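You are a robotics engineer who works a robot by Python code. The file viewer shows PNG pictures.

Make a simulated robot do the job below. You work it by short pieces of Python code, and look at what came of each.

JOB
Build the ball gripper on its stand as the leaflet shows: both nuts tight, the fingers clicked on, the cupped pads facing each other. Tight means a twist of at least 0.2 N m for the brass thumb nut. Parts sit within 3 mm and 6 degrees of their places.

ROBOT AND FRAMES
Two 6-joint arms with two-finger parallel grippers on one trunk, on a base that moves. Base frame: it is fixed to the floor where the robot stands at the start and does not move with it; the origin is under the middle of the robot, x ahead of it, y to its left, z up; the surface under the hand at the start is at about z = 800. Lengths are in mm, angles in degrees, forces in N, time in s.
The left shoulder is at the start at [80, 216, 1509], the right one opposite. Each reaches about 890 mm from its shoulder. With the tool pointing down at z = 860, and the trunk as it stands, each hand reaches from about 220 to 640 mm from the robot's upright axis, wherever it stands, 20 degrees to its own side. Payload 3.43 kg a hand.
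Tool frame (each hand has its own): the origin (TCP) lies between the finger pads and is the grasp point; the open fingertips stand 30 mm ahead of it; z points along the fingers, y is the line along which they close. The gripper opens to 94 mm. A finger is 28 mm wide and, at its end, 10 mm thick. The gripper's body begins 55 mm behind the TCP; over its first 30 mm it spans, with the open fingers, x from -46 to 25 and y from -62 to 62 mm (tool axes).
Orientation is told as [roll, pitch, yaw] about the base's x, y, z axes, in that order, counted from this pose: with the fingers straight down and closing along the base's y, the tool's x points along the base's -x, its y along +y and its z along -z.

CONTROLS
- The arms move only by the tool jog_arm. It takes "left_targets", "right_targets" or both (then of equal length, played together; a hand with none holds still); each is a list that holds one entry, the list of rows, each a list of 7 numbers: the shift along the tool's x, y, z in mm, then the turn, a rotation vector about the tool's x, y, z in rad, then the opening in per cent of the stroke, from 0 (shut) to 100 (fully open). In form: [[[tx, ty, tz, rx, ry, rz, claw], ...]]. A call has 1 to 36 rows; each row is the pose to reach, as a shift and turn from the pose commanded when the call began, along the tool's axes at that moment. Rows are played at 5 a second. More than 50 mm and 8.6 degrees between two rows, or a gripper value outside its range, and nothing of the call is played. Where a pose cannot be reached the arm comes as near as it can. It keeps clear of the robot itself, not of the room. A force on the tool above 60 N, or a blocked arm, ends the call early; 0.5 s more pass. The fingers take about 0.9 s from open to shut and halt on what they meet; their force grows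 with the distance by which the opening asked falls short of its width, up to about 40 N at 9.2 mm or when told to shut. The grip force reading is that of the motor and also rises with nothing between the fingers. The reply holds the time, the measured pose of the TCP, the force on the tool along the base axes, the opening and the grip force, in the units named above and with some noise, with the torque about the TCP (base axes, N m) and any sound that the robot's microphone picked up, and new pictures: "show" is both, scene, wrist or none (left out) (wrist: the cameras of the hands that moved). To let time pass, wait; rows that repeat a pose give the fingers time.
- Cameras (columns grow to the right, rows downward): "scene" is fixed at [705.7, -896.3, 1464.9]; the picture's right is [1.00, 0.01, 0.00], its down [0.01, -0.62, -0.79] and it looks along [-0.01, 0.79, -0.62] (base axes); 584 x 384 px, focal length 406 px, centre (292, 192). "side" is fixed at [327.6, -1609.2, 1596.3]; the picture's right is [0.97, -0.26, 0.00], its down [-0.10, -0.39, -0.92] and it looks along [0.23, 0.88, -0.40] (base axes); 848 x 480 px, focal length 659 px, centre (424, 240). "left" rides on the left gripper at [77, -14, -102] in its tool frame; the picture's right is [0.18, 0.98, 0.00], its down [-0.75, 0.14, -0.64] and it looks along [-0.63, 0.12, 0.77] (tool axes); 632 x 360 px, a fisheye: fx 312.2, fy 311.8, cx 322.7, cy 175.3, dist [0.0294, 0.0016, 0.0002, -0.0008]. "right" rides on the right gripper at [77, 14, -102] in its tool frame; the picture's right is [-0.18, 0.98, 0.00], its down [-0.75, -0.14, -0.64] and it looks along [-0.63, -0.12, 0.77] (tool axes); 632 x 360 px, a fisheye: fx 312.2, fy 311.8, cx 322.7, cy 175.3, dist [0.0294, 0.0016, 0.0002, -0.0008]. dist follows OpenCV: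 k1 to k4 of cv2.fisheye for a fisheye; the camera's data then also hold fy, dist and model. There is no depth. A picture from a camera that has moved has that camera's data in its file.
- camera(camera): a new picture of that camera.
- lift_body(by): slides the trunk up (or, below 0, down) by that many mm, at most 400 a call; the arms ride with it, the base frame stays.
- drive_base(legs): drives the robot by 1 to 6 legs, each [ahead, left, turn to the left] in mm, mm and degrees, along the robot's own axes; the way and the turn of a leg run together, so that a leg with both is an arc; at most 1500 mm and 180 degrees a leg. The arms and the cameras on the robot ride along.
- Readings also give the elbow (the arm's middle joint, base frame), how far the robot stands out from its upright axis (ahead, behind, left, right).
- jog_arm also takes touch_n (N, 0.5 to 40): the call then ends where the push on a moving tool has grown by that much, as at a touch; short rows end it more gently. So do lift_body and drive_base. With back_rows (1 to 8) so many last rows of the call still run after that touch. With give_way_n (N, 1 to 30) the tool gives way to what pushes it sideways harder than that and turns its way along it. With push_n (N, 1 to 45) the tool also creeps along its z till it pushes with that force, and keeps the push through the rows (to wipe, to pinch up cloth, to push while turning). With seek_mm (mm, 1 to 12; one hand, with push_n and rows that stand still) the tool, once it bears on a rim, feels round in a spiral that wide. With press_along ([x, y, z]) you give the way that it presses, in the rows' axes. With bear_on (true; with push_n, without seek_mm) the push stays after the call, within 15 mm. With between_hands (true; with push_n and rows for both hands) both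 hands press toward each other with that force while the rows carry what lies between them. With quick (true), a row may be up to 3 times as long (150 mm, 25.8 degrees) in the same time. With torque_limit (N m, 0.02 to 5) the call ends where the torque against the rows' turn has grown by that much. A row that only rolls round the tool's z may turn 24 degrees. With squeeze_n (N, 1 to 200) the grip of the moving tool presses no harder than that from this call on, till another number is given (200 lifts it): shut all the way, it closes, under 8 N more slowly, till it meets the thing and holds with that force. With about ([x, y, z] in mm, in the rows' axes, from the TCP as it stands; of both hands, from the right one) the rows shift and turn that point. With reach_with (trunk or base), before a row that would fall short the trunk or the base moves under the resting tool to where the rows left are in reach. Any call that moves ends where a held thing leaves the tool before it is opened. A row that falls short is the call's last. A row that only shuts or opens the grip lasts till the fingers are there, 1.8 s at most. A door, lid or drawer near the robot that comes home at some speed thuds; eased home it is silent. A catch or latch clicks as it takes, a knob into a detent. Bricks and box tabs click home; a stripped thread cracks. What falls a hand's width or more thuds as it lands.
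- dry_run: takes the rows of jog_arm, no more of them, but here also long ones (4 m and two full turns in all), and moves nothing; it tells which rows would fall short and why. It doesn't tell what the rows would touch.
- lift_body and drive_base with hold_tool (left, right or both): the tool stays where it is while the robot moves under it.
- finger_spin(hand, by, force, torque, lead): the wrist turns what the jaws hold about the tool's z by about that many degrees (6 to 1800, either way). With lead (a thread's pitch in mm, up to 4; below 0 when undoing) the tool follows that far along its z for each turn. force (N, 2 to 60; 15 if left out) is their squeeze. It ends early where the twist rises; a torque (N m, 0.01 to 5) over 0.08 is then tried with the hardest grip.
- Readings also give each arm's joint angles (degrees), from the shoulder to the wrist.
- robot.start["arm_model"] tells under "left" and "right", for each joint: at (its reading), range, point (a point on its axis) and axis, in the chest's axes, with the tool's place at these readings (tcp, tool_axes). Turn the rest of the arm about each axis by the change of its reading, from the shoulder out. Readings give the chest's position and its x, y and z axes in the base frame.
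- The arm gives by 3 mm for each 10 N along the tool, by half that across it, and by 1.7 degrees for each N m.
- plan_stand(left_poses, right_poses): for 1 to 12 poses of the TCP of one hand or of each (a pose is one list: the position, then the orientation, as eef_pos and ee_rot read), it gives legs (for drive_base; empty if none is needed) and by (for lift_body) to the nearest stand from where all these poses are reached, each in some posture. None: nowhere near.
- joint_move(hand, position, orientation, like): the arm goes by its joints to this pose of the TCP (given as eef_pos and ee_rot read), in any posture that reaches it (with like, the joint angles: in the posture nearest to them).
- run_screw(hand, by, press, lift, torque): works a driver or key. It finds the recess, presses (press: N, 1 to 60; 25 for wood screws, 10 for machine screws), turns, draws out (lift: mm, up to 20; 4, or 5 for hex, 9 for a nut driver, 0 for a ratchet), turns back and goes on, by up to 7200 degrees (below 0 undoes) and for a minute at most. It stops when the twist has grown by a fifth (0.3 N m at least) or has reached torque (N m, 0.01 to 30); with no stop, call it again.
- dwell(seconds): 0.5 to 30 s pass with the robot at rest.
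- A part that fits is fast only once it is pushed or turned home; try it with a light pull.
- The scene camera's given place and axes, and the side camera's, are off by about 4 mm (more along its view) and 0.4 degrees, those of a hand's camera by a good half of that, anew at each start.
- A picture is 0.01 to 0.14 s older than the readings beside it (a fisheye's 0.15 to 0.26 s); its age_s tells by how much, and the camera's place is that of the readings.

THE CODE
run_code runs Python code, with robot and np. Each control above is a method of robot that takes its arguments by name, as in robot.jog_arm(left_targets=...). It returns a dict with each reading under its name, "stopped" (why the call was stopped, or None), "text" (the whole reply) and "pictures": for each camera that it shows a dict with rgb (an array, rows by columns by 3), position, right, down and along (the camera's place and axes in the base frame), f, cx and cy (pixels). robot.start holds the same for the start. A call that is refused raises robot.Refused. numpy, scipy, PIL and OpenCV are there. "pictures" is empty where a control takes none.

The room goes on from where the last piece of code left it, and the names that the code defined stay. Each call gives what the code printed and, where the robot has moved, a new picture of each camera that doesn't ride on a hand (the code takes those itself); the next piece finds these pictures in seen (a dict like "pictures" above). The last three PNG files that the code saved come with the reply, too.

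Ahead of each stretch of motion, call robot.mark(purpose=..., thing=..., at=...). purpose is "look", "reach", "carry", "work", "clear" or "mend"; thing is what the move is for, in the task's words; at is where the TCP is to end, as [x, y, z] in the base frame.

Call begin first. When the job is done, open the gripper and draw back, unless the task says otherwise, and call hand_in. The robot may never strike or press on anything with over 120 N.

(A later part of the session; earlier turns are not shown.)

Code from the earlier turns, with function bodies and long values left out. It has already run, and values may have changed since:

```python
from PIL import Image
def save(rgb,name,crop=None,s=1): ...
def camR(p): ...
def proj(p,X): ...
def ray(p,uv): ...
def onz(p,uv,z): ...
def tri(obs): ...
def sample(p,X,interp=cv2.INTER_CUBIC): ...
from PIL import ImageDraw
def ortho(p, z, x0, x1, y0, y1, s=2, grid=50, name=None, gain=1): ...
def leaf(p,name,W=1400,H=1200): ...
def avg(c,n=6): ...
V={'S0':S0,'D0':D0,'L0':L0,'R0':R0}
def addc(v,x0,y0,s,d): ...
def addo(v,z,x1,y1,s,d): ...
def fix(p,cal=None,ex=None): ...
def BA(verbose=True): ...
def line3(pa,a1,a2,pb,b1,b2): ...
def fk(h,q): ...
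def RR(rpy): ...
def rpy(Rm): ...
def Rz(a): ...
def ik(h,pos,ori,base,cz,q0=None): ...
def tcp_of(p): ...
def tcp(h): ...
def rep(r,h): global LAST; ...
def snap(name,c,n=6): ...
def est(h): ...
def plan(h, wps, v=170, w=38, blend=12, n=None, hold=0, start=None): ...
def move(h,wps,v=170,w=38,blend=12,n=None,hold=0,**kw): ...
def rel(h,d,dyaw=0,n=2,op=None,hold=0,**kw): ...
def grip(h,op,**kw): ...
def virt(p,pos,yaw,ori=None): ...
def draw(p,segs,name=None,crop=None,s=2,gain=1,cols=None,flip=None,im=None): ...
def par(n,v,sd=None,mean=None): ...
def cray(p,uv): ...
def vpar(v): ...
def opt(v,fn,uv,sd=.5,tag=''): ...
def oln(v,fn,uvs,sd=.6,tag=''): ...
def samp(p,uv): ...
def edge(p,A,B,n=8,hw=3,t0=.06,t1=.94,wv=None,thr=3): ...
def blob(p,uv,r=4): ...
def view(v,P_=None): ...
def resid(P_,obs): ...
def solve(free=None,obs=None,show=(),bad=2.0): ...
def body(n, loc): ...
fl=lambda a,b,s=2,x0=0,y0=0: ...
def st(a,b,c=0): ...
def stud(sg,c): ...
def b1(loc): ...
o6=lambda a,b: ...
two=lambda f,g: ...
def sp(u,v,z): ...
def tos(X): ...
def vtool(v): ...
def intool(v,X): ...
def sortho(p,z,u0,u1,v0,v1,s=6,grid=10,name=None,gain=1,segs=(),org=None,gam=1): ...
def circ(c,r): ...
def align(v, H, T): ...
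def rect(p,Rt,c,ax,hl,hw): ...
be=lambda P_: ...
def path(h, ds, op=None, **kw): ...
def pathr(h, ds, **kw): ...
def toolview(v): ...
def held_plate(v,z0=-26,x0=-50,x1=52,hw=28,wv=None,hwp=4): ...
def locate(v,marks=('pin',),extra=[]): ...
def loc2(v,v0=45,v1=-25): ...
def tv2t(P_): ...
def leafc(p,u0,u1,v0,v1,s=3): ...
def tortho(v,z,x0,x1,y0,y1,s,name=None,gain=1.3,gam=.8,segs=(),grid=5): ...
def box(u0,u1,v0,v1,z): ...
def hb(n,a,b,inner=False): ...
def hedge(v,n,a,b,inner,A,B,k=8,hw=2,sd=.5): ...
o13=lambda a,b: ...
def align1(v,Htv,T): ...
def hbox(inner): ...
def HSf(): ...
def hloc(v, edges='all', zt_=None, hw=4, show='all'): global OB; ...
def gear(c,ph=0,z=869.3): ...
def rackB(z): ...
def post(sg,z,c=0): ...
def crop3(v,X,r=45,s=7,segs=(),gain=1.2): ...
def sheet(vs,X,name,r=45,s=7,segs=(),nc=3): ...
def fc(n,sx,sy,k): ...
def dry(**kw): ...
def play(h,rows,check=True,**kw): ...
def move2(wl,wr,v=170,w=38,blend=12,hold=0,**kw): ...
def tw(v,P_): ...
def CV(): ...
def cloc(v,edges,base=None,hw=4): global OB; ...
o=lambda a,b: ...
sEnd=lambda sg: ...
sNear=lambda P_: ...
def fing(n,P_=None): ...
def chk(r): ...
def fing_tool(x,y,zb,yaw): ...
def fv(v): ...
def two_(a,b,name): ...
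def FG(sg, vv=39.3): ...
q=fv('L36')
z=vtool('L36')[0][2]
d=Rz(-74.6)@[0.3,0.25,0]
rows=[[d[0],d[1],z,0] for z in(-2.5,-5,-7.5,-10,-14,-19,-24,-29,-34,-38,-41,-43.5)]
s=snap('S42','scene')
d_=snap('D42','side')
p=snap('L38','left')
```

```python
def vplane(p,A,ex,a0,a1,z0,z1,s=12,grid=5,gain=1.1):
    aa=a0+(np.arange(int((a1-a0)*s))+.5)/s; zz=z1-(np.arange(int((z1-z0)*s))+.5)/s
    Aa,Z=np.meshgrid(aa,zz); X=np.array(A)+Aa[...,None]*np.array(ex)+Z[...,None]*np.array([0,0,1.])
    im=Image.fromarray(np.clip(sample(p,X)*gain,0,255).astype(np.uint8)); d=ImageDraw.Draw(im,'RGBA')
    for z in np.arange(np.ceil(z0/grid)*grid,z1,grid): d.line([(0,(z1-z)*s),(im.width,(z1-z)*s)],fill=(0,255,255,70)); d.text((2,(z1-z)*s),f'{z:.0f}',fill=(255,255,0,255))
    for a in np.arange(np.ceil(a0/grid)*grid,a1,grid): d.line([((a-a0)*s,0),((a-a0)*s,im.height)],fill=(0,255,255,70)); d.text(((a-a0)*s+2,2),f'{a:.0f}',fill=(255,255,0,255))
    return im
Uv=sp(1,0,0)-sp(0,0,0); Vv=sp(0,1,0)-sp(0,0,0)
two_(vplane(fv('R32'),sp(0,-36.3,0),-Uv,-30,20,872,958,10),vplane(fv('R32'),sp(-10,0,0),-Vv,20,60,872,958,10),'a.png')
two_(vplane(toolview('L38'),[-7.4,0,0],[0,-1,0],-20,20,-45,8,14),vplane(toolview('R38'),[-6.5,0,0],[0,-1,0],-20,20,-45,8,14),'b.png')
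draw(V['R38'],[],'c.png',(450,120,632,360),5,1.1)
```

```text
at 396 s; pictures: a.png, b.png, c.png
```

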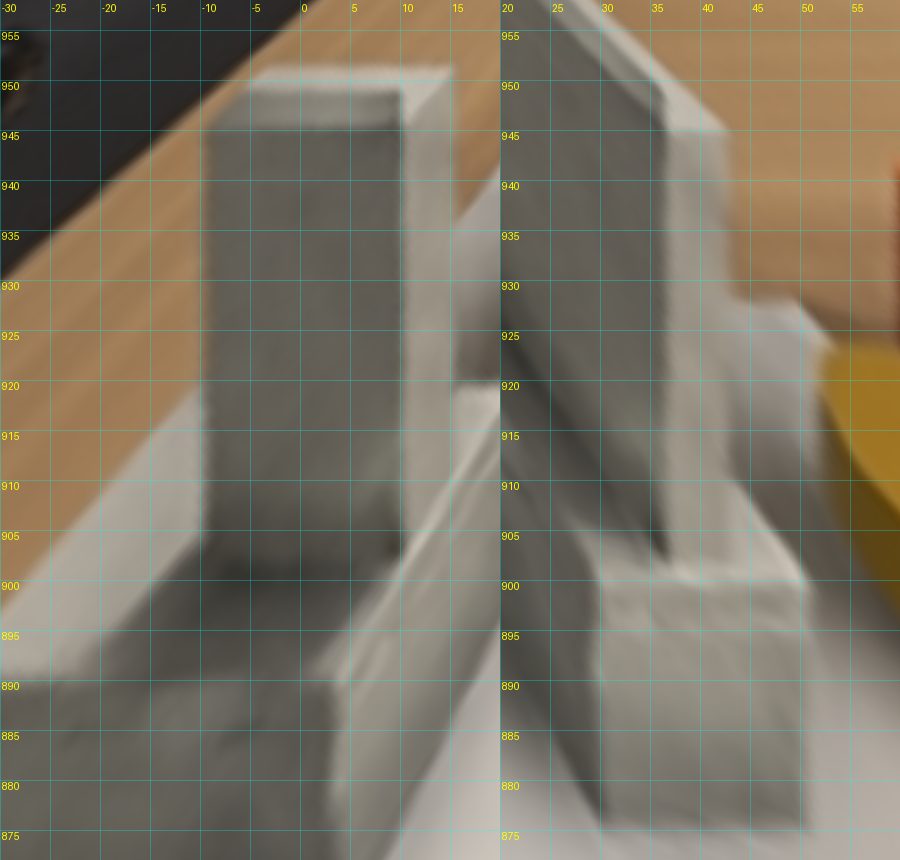

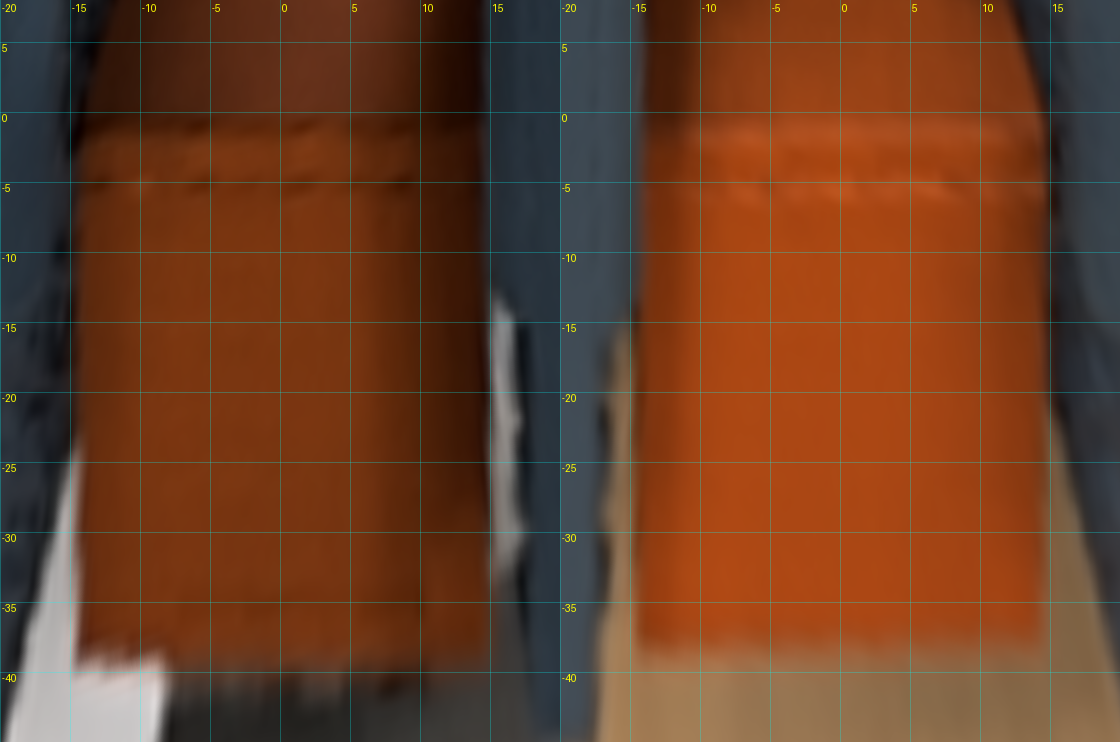

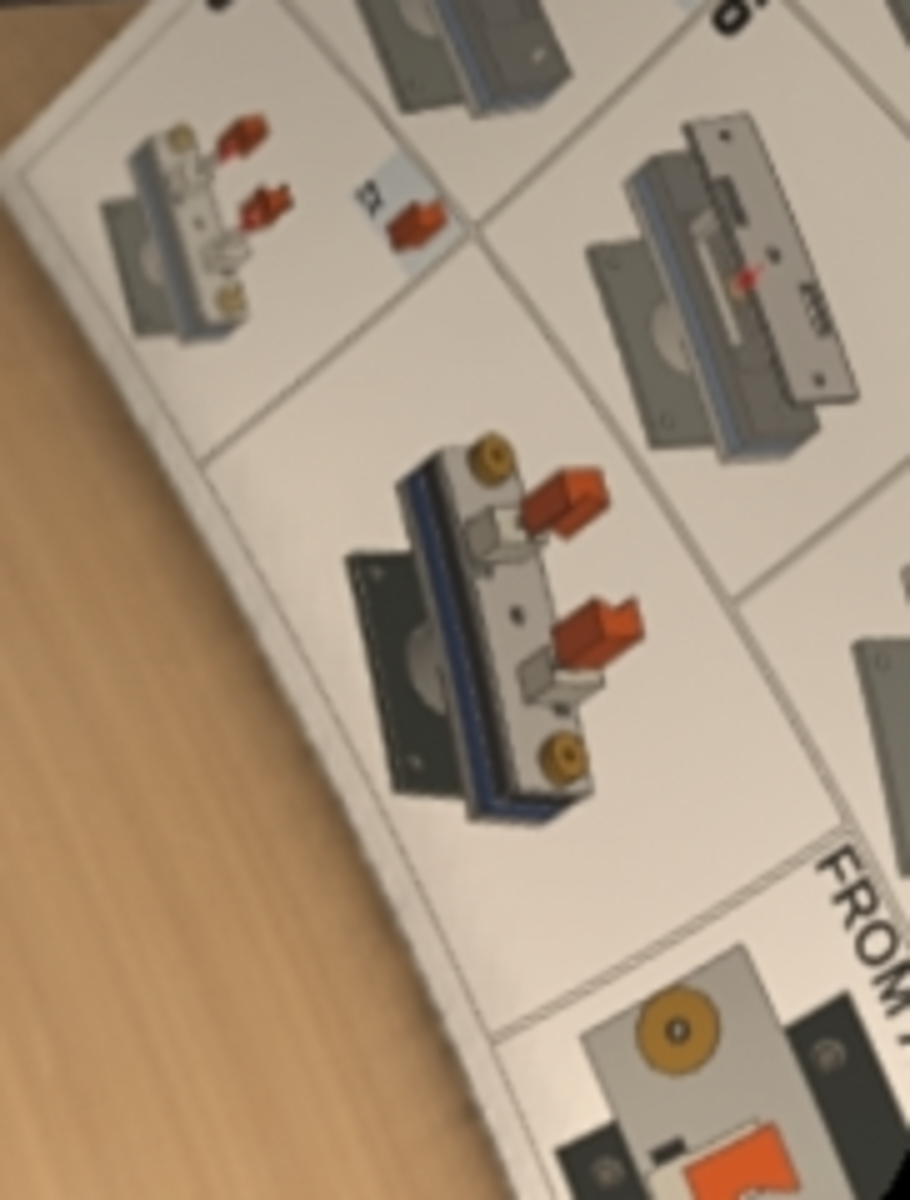

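```python
robot.mark(purpose='work',thing='left cupped pad (light pull check)',at=[float(x) for x in sp(0,39.3,955)])
r=path('left',[[0,0,z,0] for z in(2.5,5,7.0,7.0,7.0)],check=False)
p=snap('L39','left')
two_(draw(V['L38'],[],None,(240,130,400,360),3.8,1.1),draw(p,[],None,(240,130,400,360),3.8,1.1),'a.png')
```

```text
t=397.0 stop=None tcp=[615.88 -16.2  955.57] rpy=[  0.16  -0.18 -74.53] read=[617.3, -16.4, 954.9] [0.1, -0.1, -74.5] F=[-0.1, 0.2, -0.3] T=[0.0, -0.01, 0.01] w=33.1 g=40.2 q=[-41.1, -6.1, 0.0, 106.9, 0.0, -100.6, -49.3] chest=[311.3, -112.1, 1501.0]
    left_mean force : [0.34, -0.34, -0.14]
    right_mean force : [-0.42, -0.09, -0.39]
    left joints allow a turn about the tool's z of : [120.0, -220.0]
    stops so far : 1, the hardest at 76 N
at 397 s; pictures: scene, side, a.png
```

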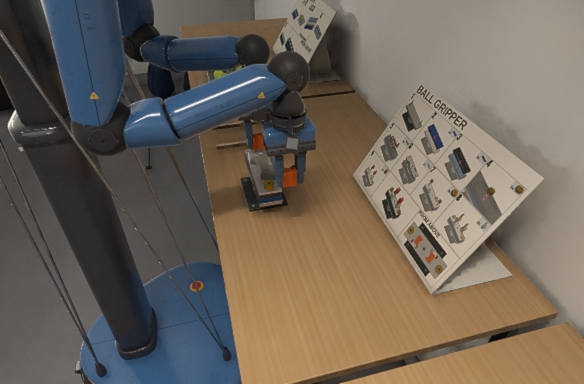

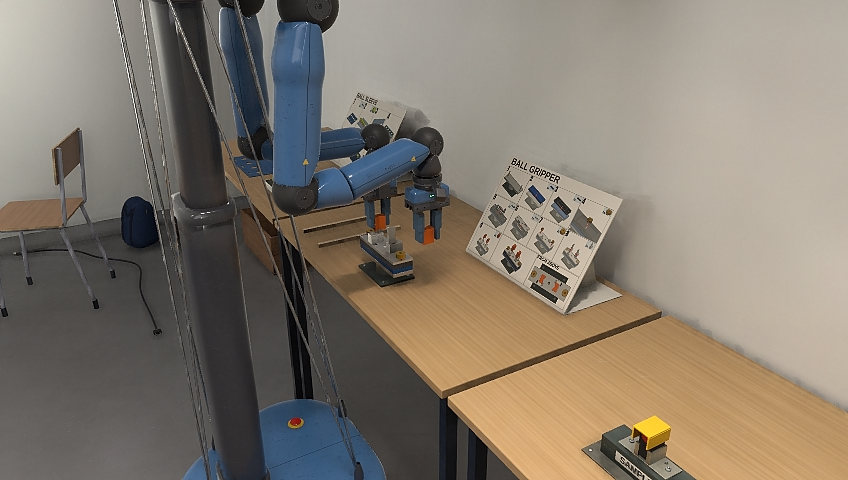

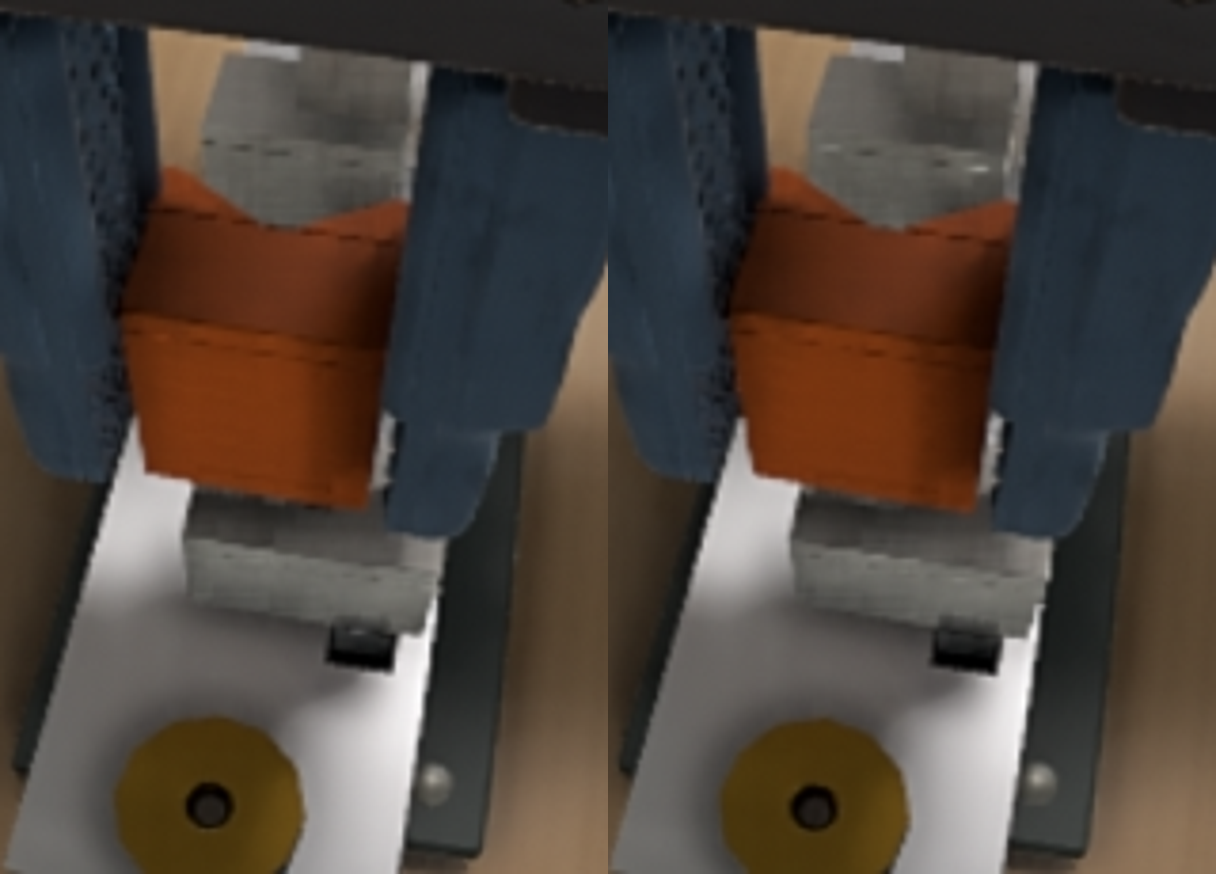

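```python
robot.mark(purpose='work',thing='left cupped pad (press home)',at=[float(x) for x in sp(0,39.3,953)])
r=path('left',[[0,0,-1.5,0]]+[[0,0,-2.5,0]]*5,push_n=26,check=False)
p=snap('L40','left')
two_(draw(V['L38'],[],None,(240,130,400,360),3.8,1.1),draw(p,[],None,(240,130,400,360),3.8,1.1),'a.png')
```

```text
t=398.4 stop=None tcp=[616.9  -17.33 953.6 ] rpy=[  0.29  -0.76 -74.35] read=[616.2, -17.1, 953.0] [0.2, -0.8, -74.2] F=[-1.1, 4.3, 24.9] T=[-0.23, 0.13, 0.04] w=33.1 g=40.5 q=[-40.8, -6.0, 0.0, 106.5, 0.5, -99.8, -49.4] chest=[309.2, -109.9, 1500.8]
    left_mean force : [-0.4, 3.68, 24.9]
    right_mean force : [0.09, -0.22, -0.27]
    left joints allow a turn about the tool's z of : [120.0, -220.0]
    stops so far : 1, the hardest at 76 N
at 398 s; pictures: scene, side, a.png
```

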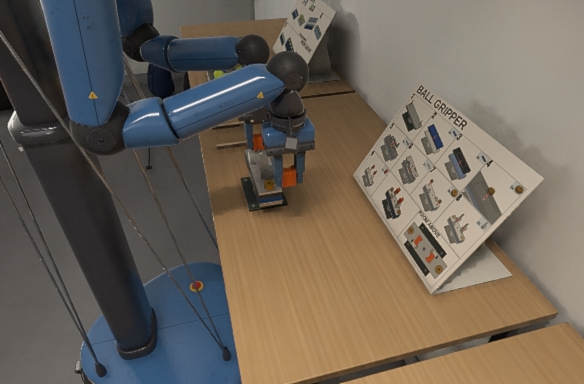

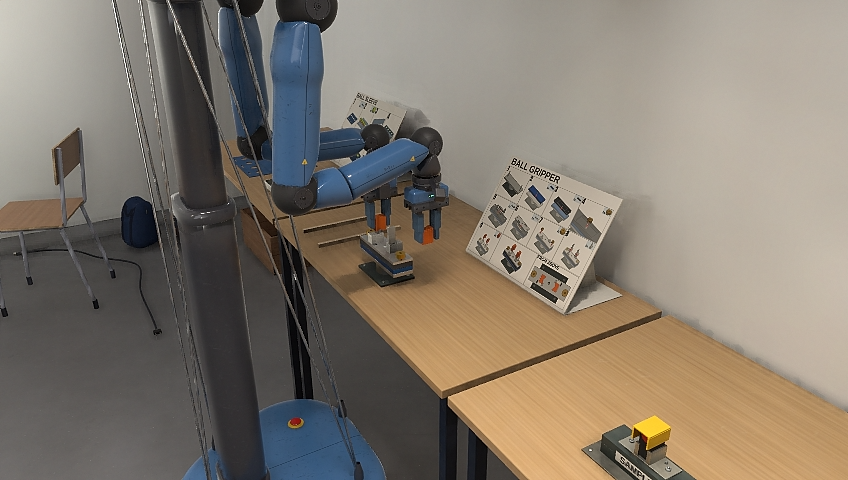

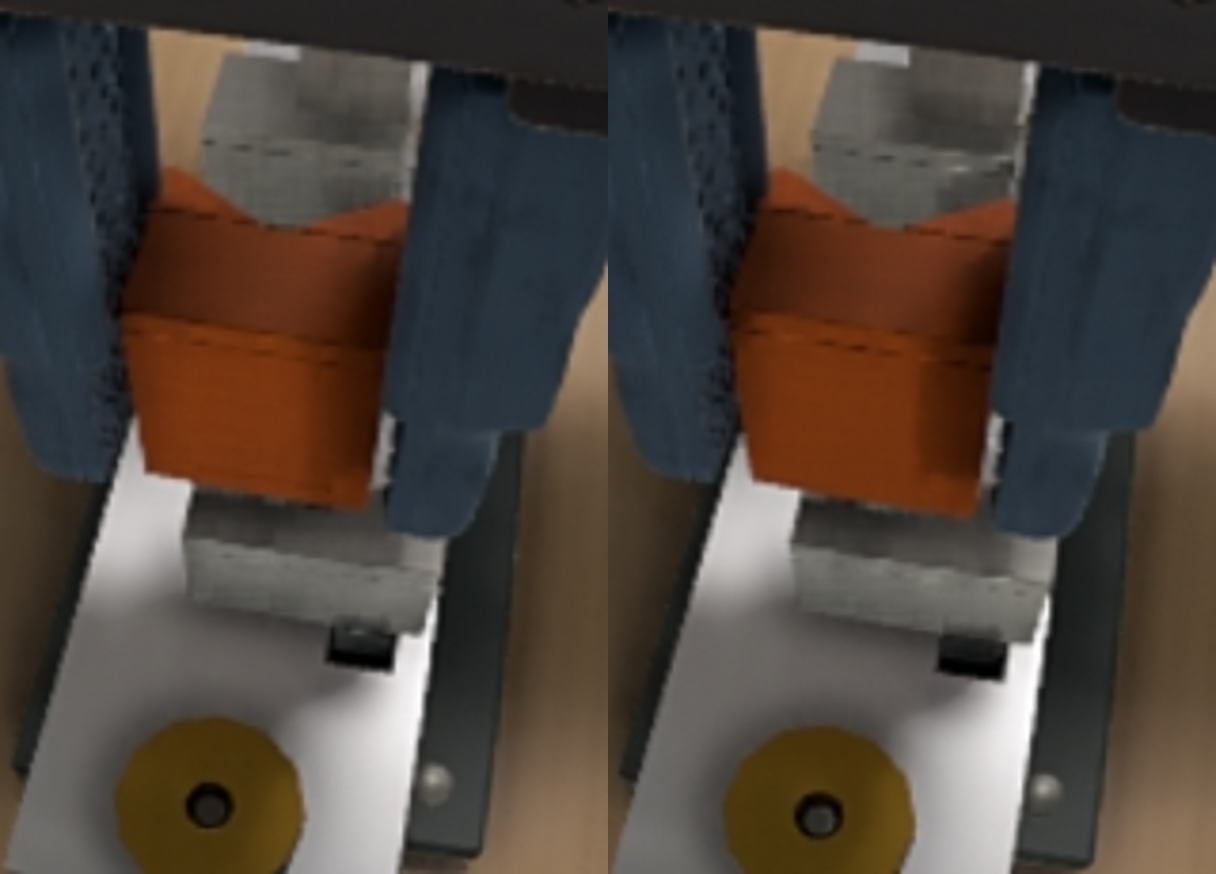

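```python
r=path('left',[[0,0,z,0] for z in(3,6,8.4,8.4)],check=False)
p=snap('L41','left',10)
cloc('L41',[((1,1),(1,-1),.05,.3),((-1,1),(-1,-1),.05,.2),((1,1),(-1,1),.03,.2),((-1,1),(1,1),.03,.2)])
q=fv('L41')
two_(draw(q,[],None,(245,200,385,360),4.6,1.1),draw(q,CV()+FG(1),None,(245,200,385,360),4.6,1.1),'a.png')
sortho(q,876.3,-35,35,10,102,12,10,'c.png',1.1,CV()+FG(1))
```

```text
t=399.3 stop=None tcp=[617.8  -16.92 953.12] rpy=[  0.24  -0.56 -74.38] read=[616.0, -17.3, 953.3] [0.4, -0.5, -74.4] F=[-0.1, 1.6, 5.5] T=[-0.17, -0.05, 0.01] w=33.1 g=40.6 q=[-41.0, -6.2, 0.0, 106.8, 0.3, -100.0, -49.3] chest=[311.4, -111.9, 1500.7]
    left joints allow a turn about the tool's z of : [120.0, -220.0]
    stops so far : 1, the hardest at 76 N
v_L41 [-0.9  -0.47  0.29  0.01 -0.04 -0.02] +- [0.26 0.53 0.51 0.07 0.07 0.07]
tool [  1.33  38.73 952.57] [  0.2   -0.55 -74.39]
at 399 s; pictures: scene, side, a.png, c.png
```

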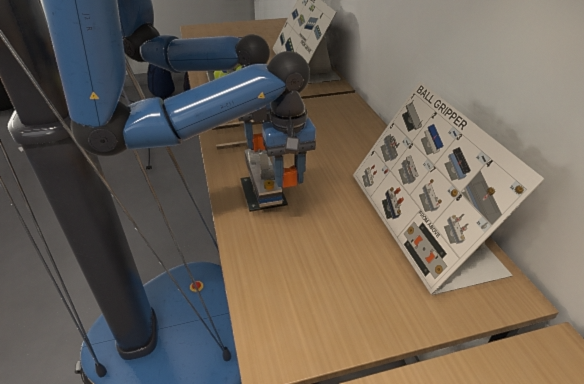

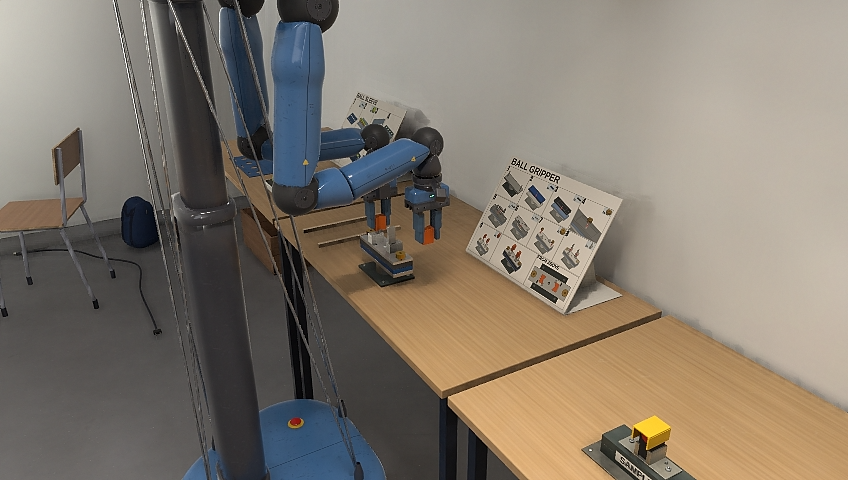

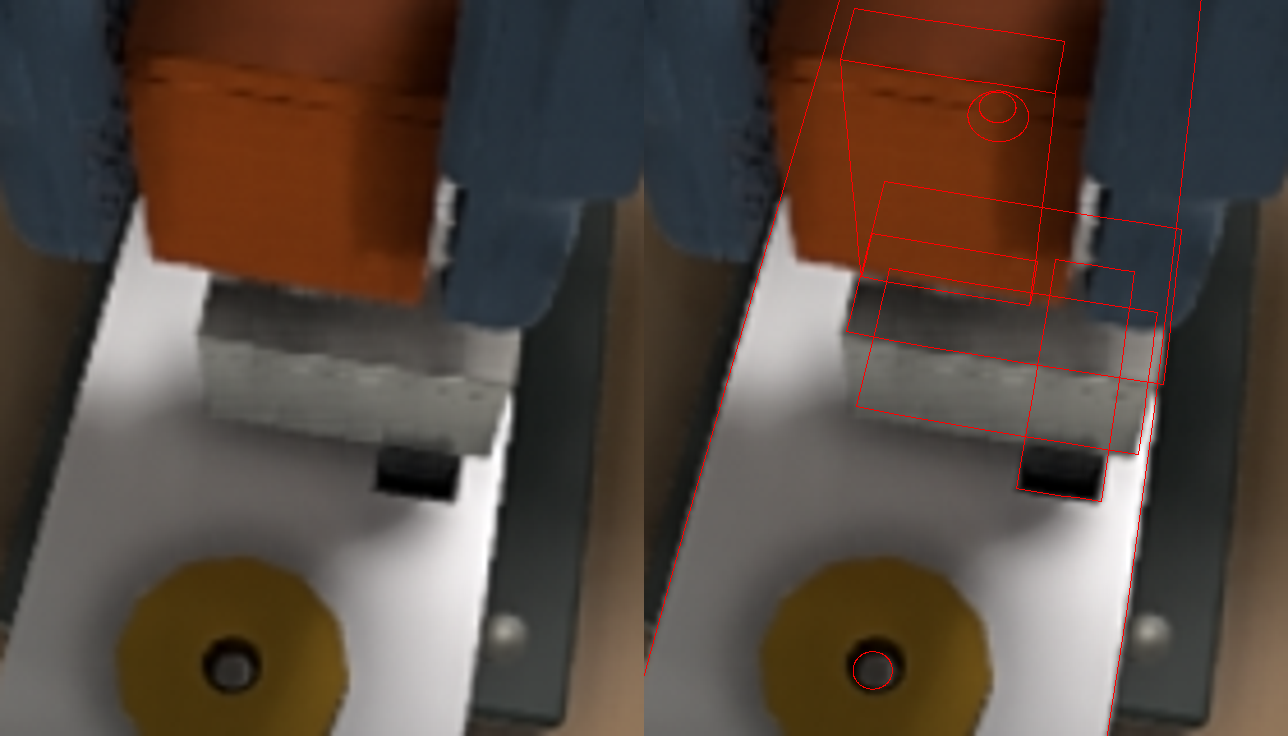

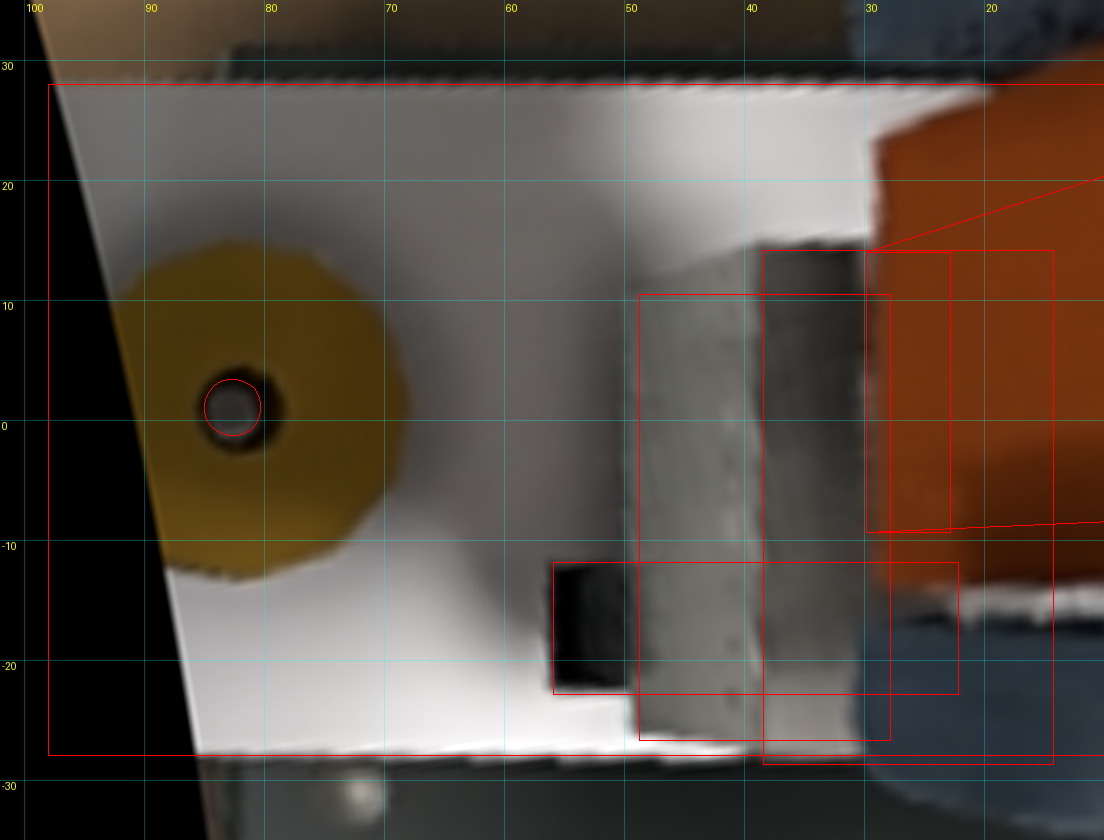

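```python
robot.mark(purpose='clear',thing='left cupped pad',at=[float(x) for x in sp(10,240,1000)])
r=path('left',[[0,0,1.5,0,46]])
robot.mark(purpose='carry',thing='right cupped pad',at=[float(x) for x in sp(0,-40,953)])
pl,_=est('left'); u,v,_=tos(pl)
r=move2([[*sp(u,v+45,985),-74.6,46],[*sp(10,240,1000),-74.6,60]],
        [[*sp(4,-75,997),105.37,0],[*sp(0,-40,993.5),105.37,0]],v=140,blend=10,hold=2)
p=snap('R39','right',10)
cloc('R39',[((1,-1),(1,1),.1,.2),((-1,-1),(-1,1),.1,.4)])
q=fv('R39')
two_(draw(q,[],None,(257,225,377,360),5.5,1.1),draw(q,CV()+FG(-1),None,(257,225,377,360),5.5,1.1),'a.png')
z=vtool('R39')[0][2]
two_(tortho('R39',902.2-z,-30,20,-32,18,13,gain=1.1,gam=1.3),tortho('R39',-38.7,-30,20,-25,25,13,gain=1.1,gam=1.1),'b.png')
draw(q,[],'c.png',None,2,1.1)
```

```text
t=400.1 stop=None tcp=[615.65 -17.69 952.35] rpy=[  0.01  -0.03 -74.46] read=[615.3, -18.4, 952.0] [-0.2, 0.0, -74.4] F=[-0.1, 0.4, 0.1] T=[0.04, -0.03, -0.04] w=46.3 g=0.0 q=[-41.3, -6.0, 0.0, 106.4, 0.0, -100.4, -49.1] chest=[311.5, -111.8, 1500.8]
    left joints allow a turn about the tool's z of : [120.0, -220.0]
    stops so far : 1, the hardest at 76 N
t=403.2 stop=None tcp=[571.72 181.59 999.05] rpy=[  0.15   0.14 -74.94] read=[572.6, 180.3, 1000.6] [0.2, 0.1, -74.9] F=[-0.6, 0.3, -0.2] T=[0.02, 0.03, -0.01] w=57.9 g=0.2 q=[-1.8, -15.6, 0.0, 123.6, -0.1, -107.9, -89.2] chest=[311.4, -111.7, 1500.9]
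    left_mean force : [-0.16, 0.07, -0.18]
    right_mean force : [-0.07, -0.05, -0.19]
    left joints allow a turn about the tool's z of : [80.0, -260.0]
    right joints allow a turn about the tool's z of : [230.0, -110.0]
    stops so far : 1, the hardest at 76 N
t=403.2 stop=None tcp=[635.18 -93.01 994.24] rpy=[  0.05  -0.26 105.3 ] read=[636.5, -94.8, 993.9] [0.0, -0.3, 105.3] F=[0.2, 0.5, -0.3] T=[0.01, -0.02, 0.01] w=33.2 g=40.0 q=[-30.7, -11.6, 0.0, 119.1, 0.2, -107.5, -58.6] chest=[311.4, -111.7, 1500.9]
    left_mean force : [-0.16, 0.07, -0.18]
    right_mean force : [-0.07, -0.05, -0.19]
    left joints allow a turn about the tool's z of : [80.0, -260.0]
    right joints allow a turn about the tool's z of : [230.0, -110.0]
    stops so far : 1, the hardest at 76 N
v_R39 [-1.71  0.21  0.25 -0.02 -0.09 -0.04] +- [0.29 0.56 0.55 0.07 0.06 0.07]
tool [  0.86 -39.26 994.19] [ -0.04  -0.26 105.27]
at 403 s; pictures: scene, side, a.png, b.png, c.png
```

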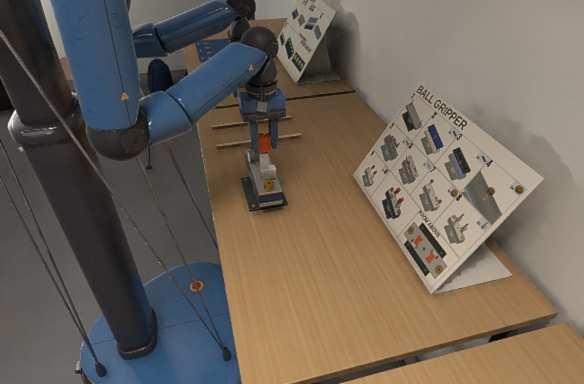

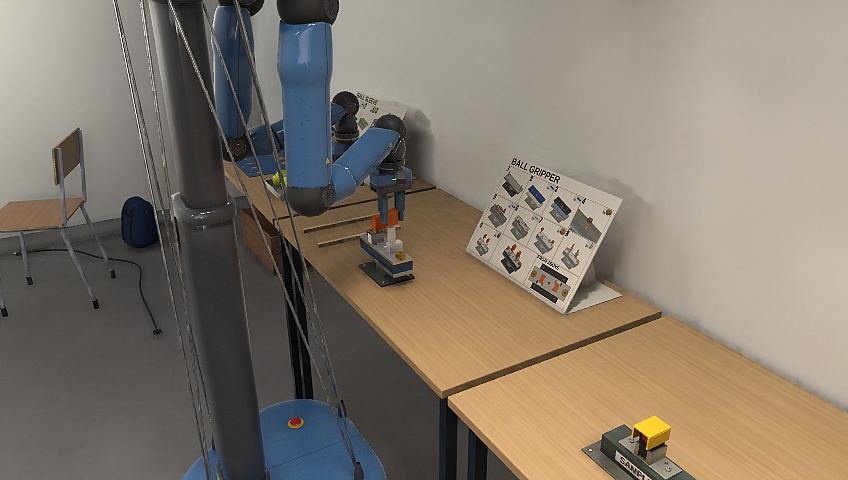

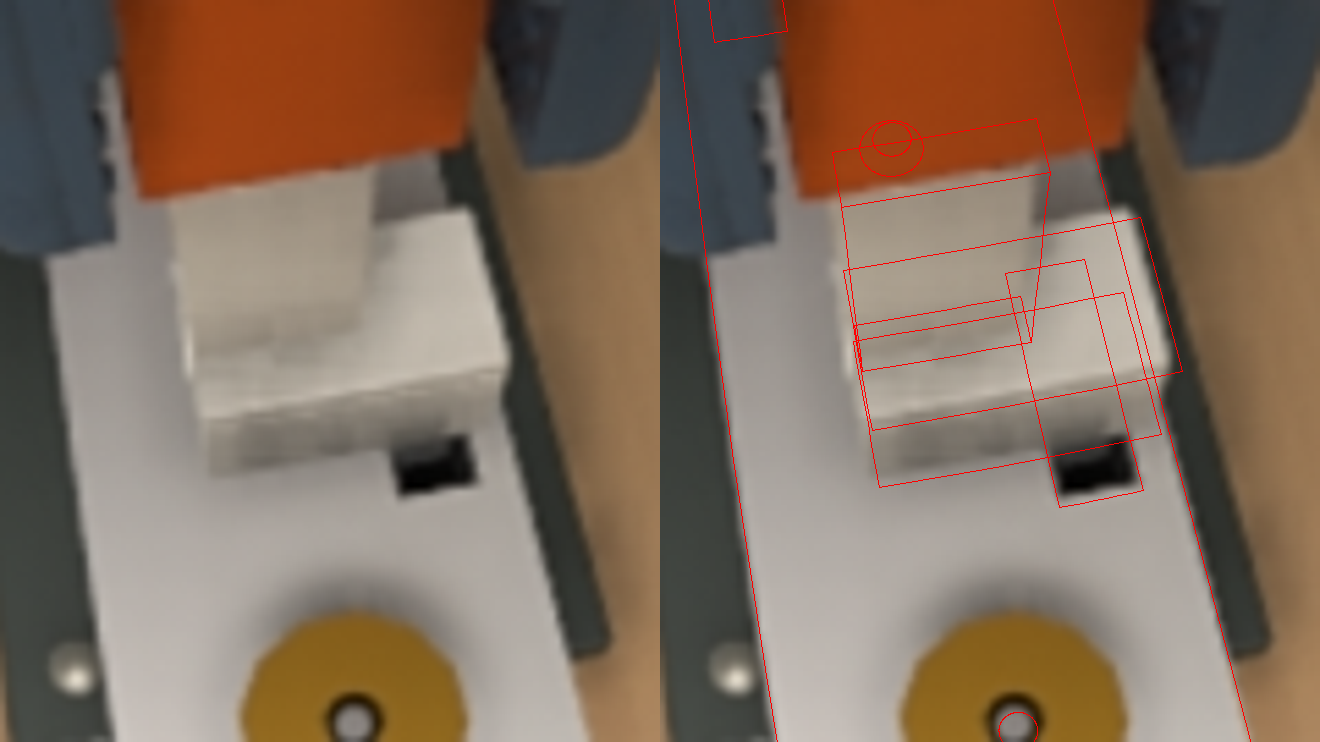

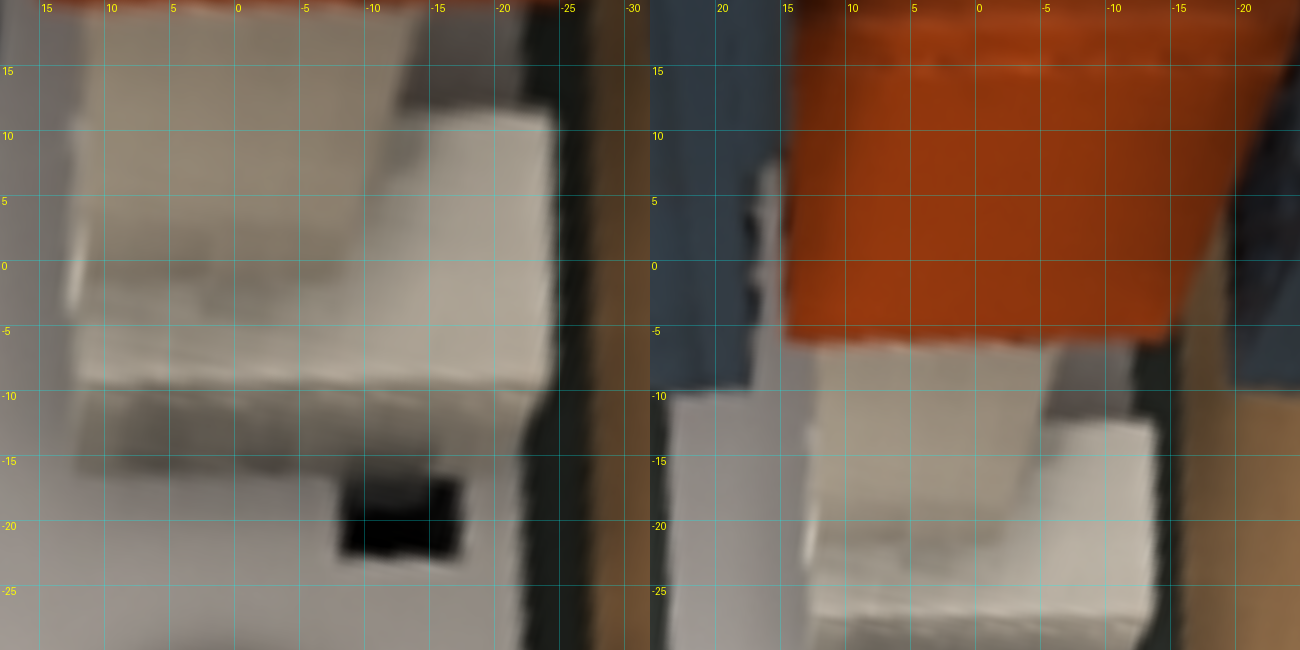

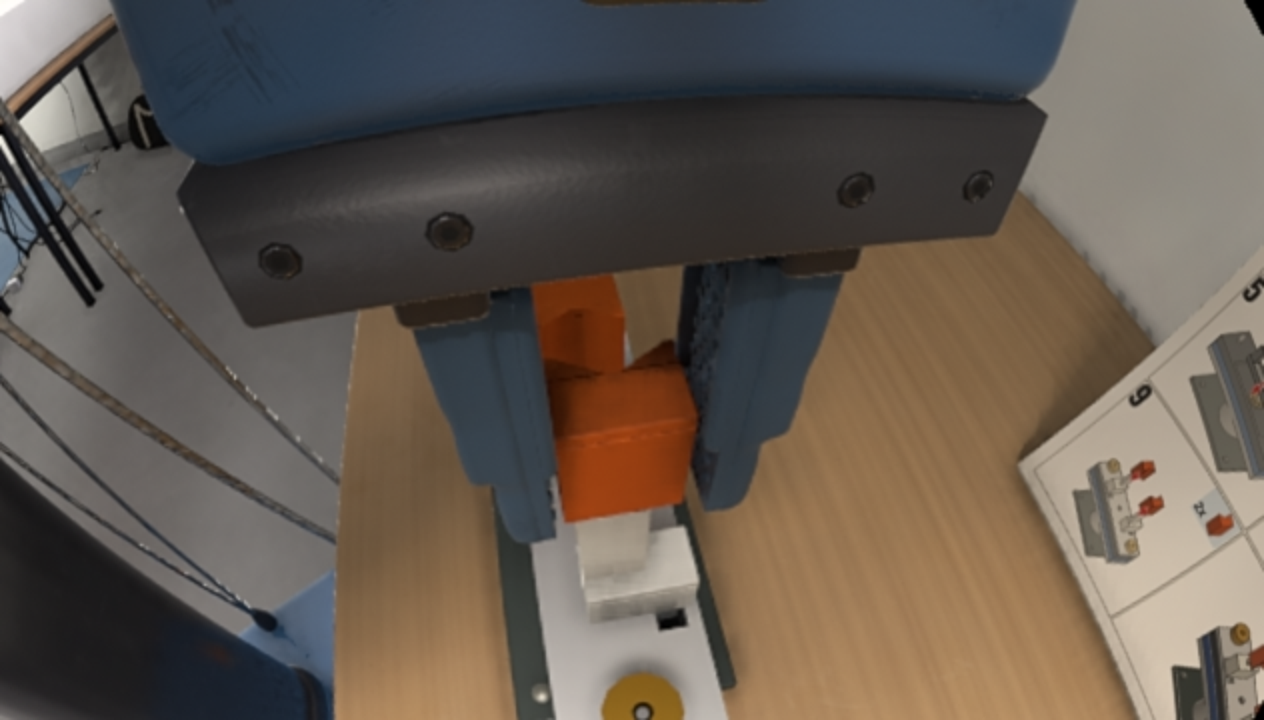

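```python
d=Rz(105.3)@[0.1,1.8,0]
rows=[[d[0],d[1],z,0] for z in(-2,-4.5,-7.5,-10,-14,-19,-24,-29,-34,-38,-41,-43.5)]
r=path('right',rows,touch_n=6,check=False)
p=snap('R40','right'); s=snap('S43','scene'); d_=snap('D43','side')
draw(p,[],'a.png',(200,110,440,360),3.5,1.1)
two_(draw(s,[],None,(225,100,325,220),6,1.2),draw(d_,[],None,(345,170,445,290),6,1.2),'c.png')
```

```text
t=404.7 stop=stopped in row 5 (right hand): the force on the tool changed by as much as was asked; the commanded pose now lies on the row's line, as far along as the tool got tcp=[634.45 -92.17 986.65] rpy=[  0.11  -0.13 105.36] read=[635.7, -92.5, 986.5] [0.0, -0.3, 105.3] F=[0.1, -0.9, -0.7] T=[0.0, -0.02, 0.03] w=33.2 g=39.6 q=[-30.9, -11.9, 0.0, 118.0, 0.2, -106.0, -58.4] chest=[311.8, -109.1, 1500.6]
    right joints allow a turn about the tool's z of : [230.0, -110.0]
    stops so far : 1, the hardest at 76 N
    stopped in row 5 (right hand) : the force on the tool changed by as much as was asked; the commanded pose now lies on the row's line, as far along as the tool got
at 405 s; pictures: scene, side, a.png, c.png
```

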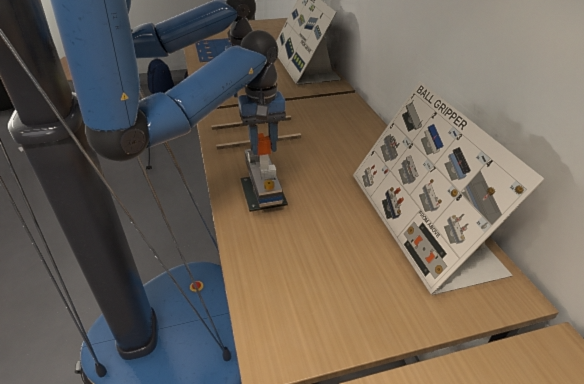

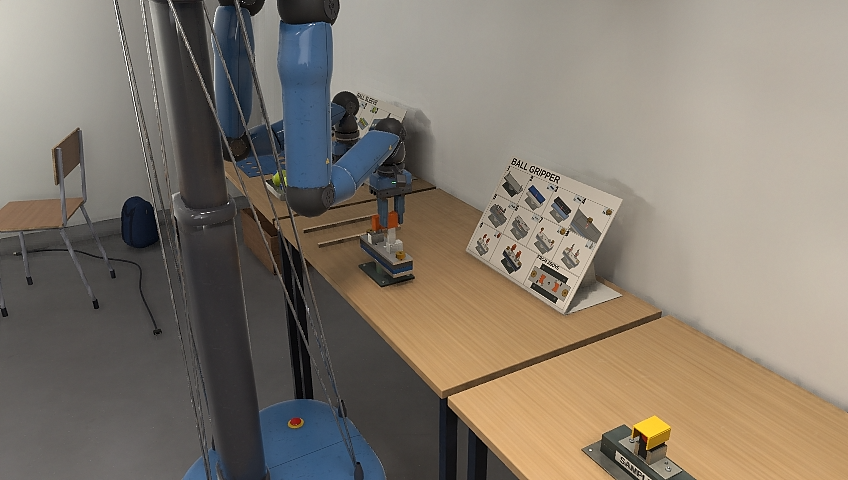

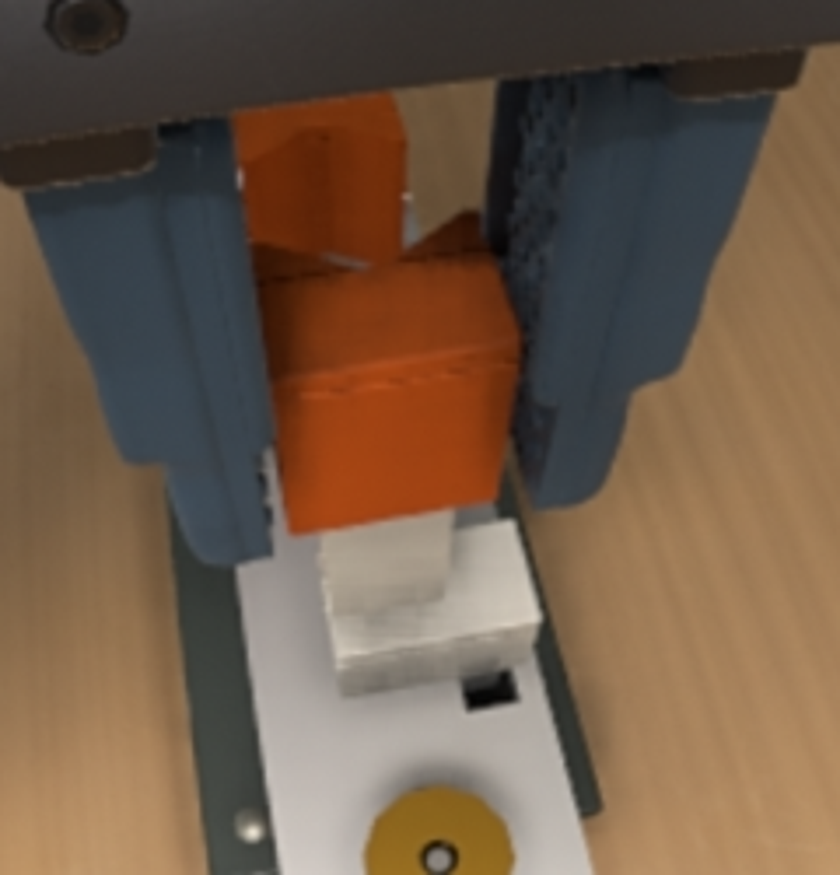

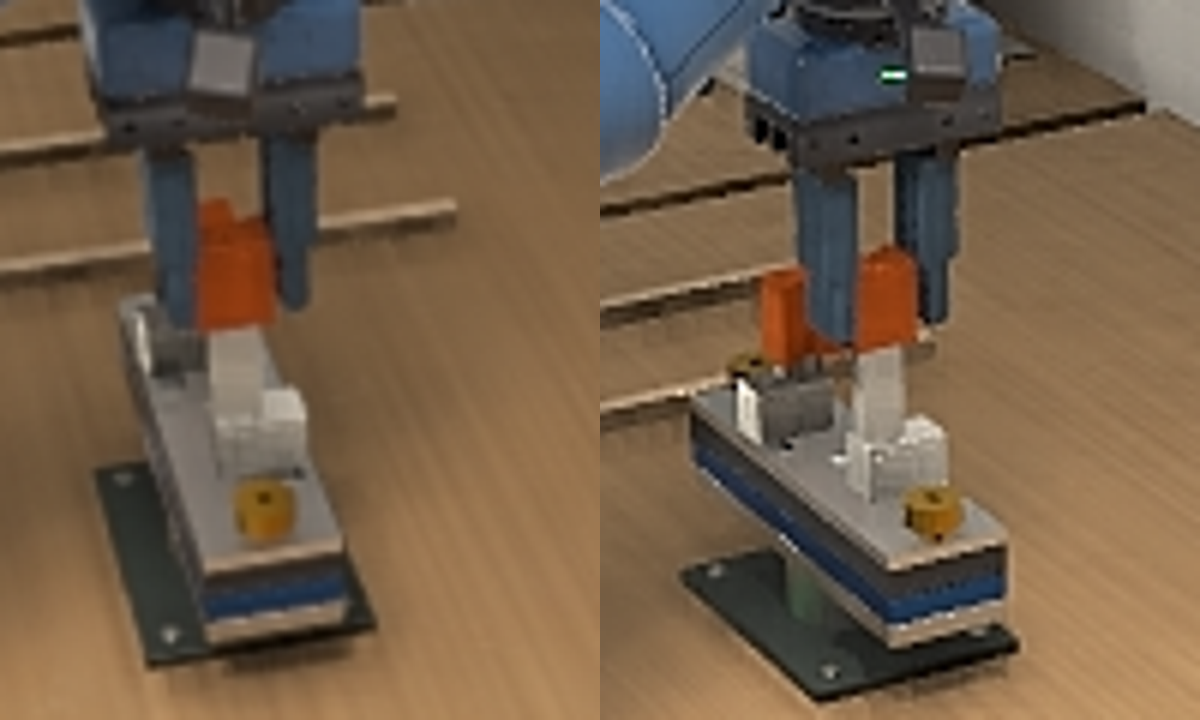

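```python
snap('R40','right',12)
z=986.6
two_(tortho('R40',902.2-z,-30,20,-32,18,13,gain=1.1,gam=1.3),tortho('R40',-38.7,-30,20,-25,25,13,gain=1.1,gam=1.1),'b.png')
two_(vplane(toolview('R40'),[-2.2,0,0],[0,-1,0],-20,20,-90,-25,14),vplane(toolview('L36'),[-3.1,0,0],[0,-1,0],-20,20,-95,-30,14),'a.png')
```

```text
at 405 s; pictures: b.png, a.png
```

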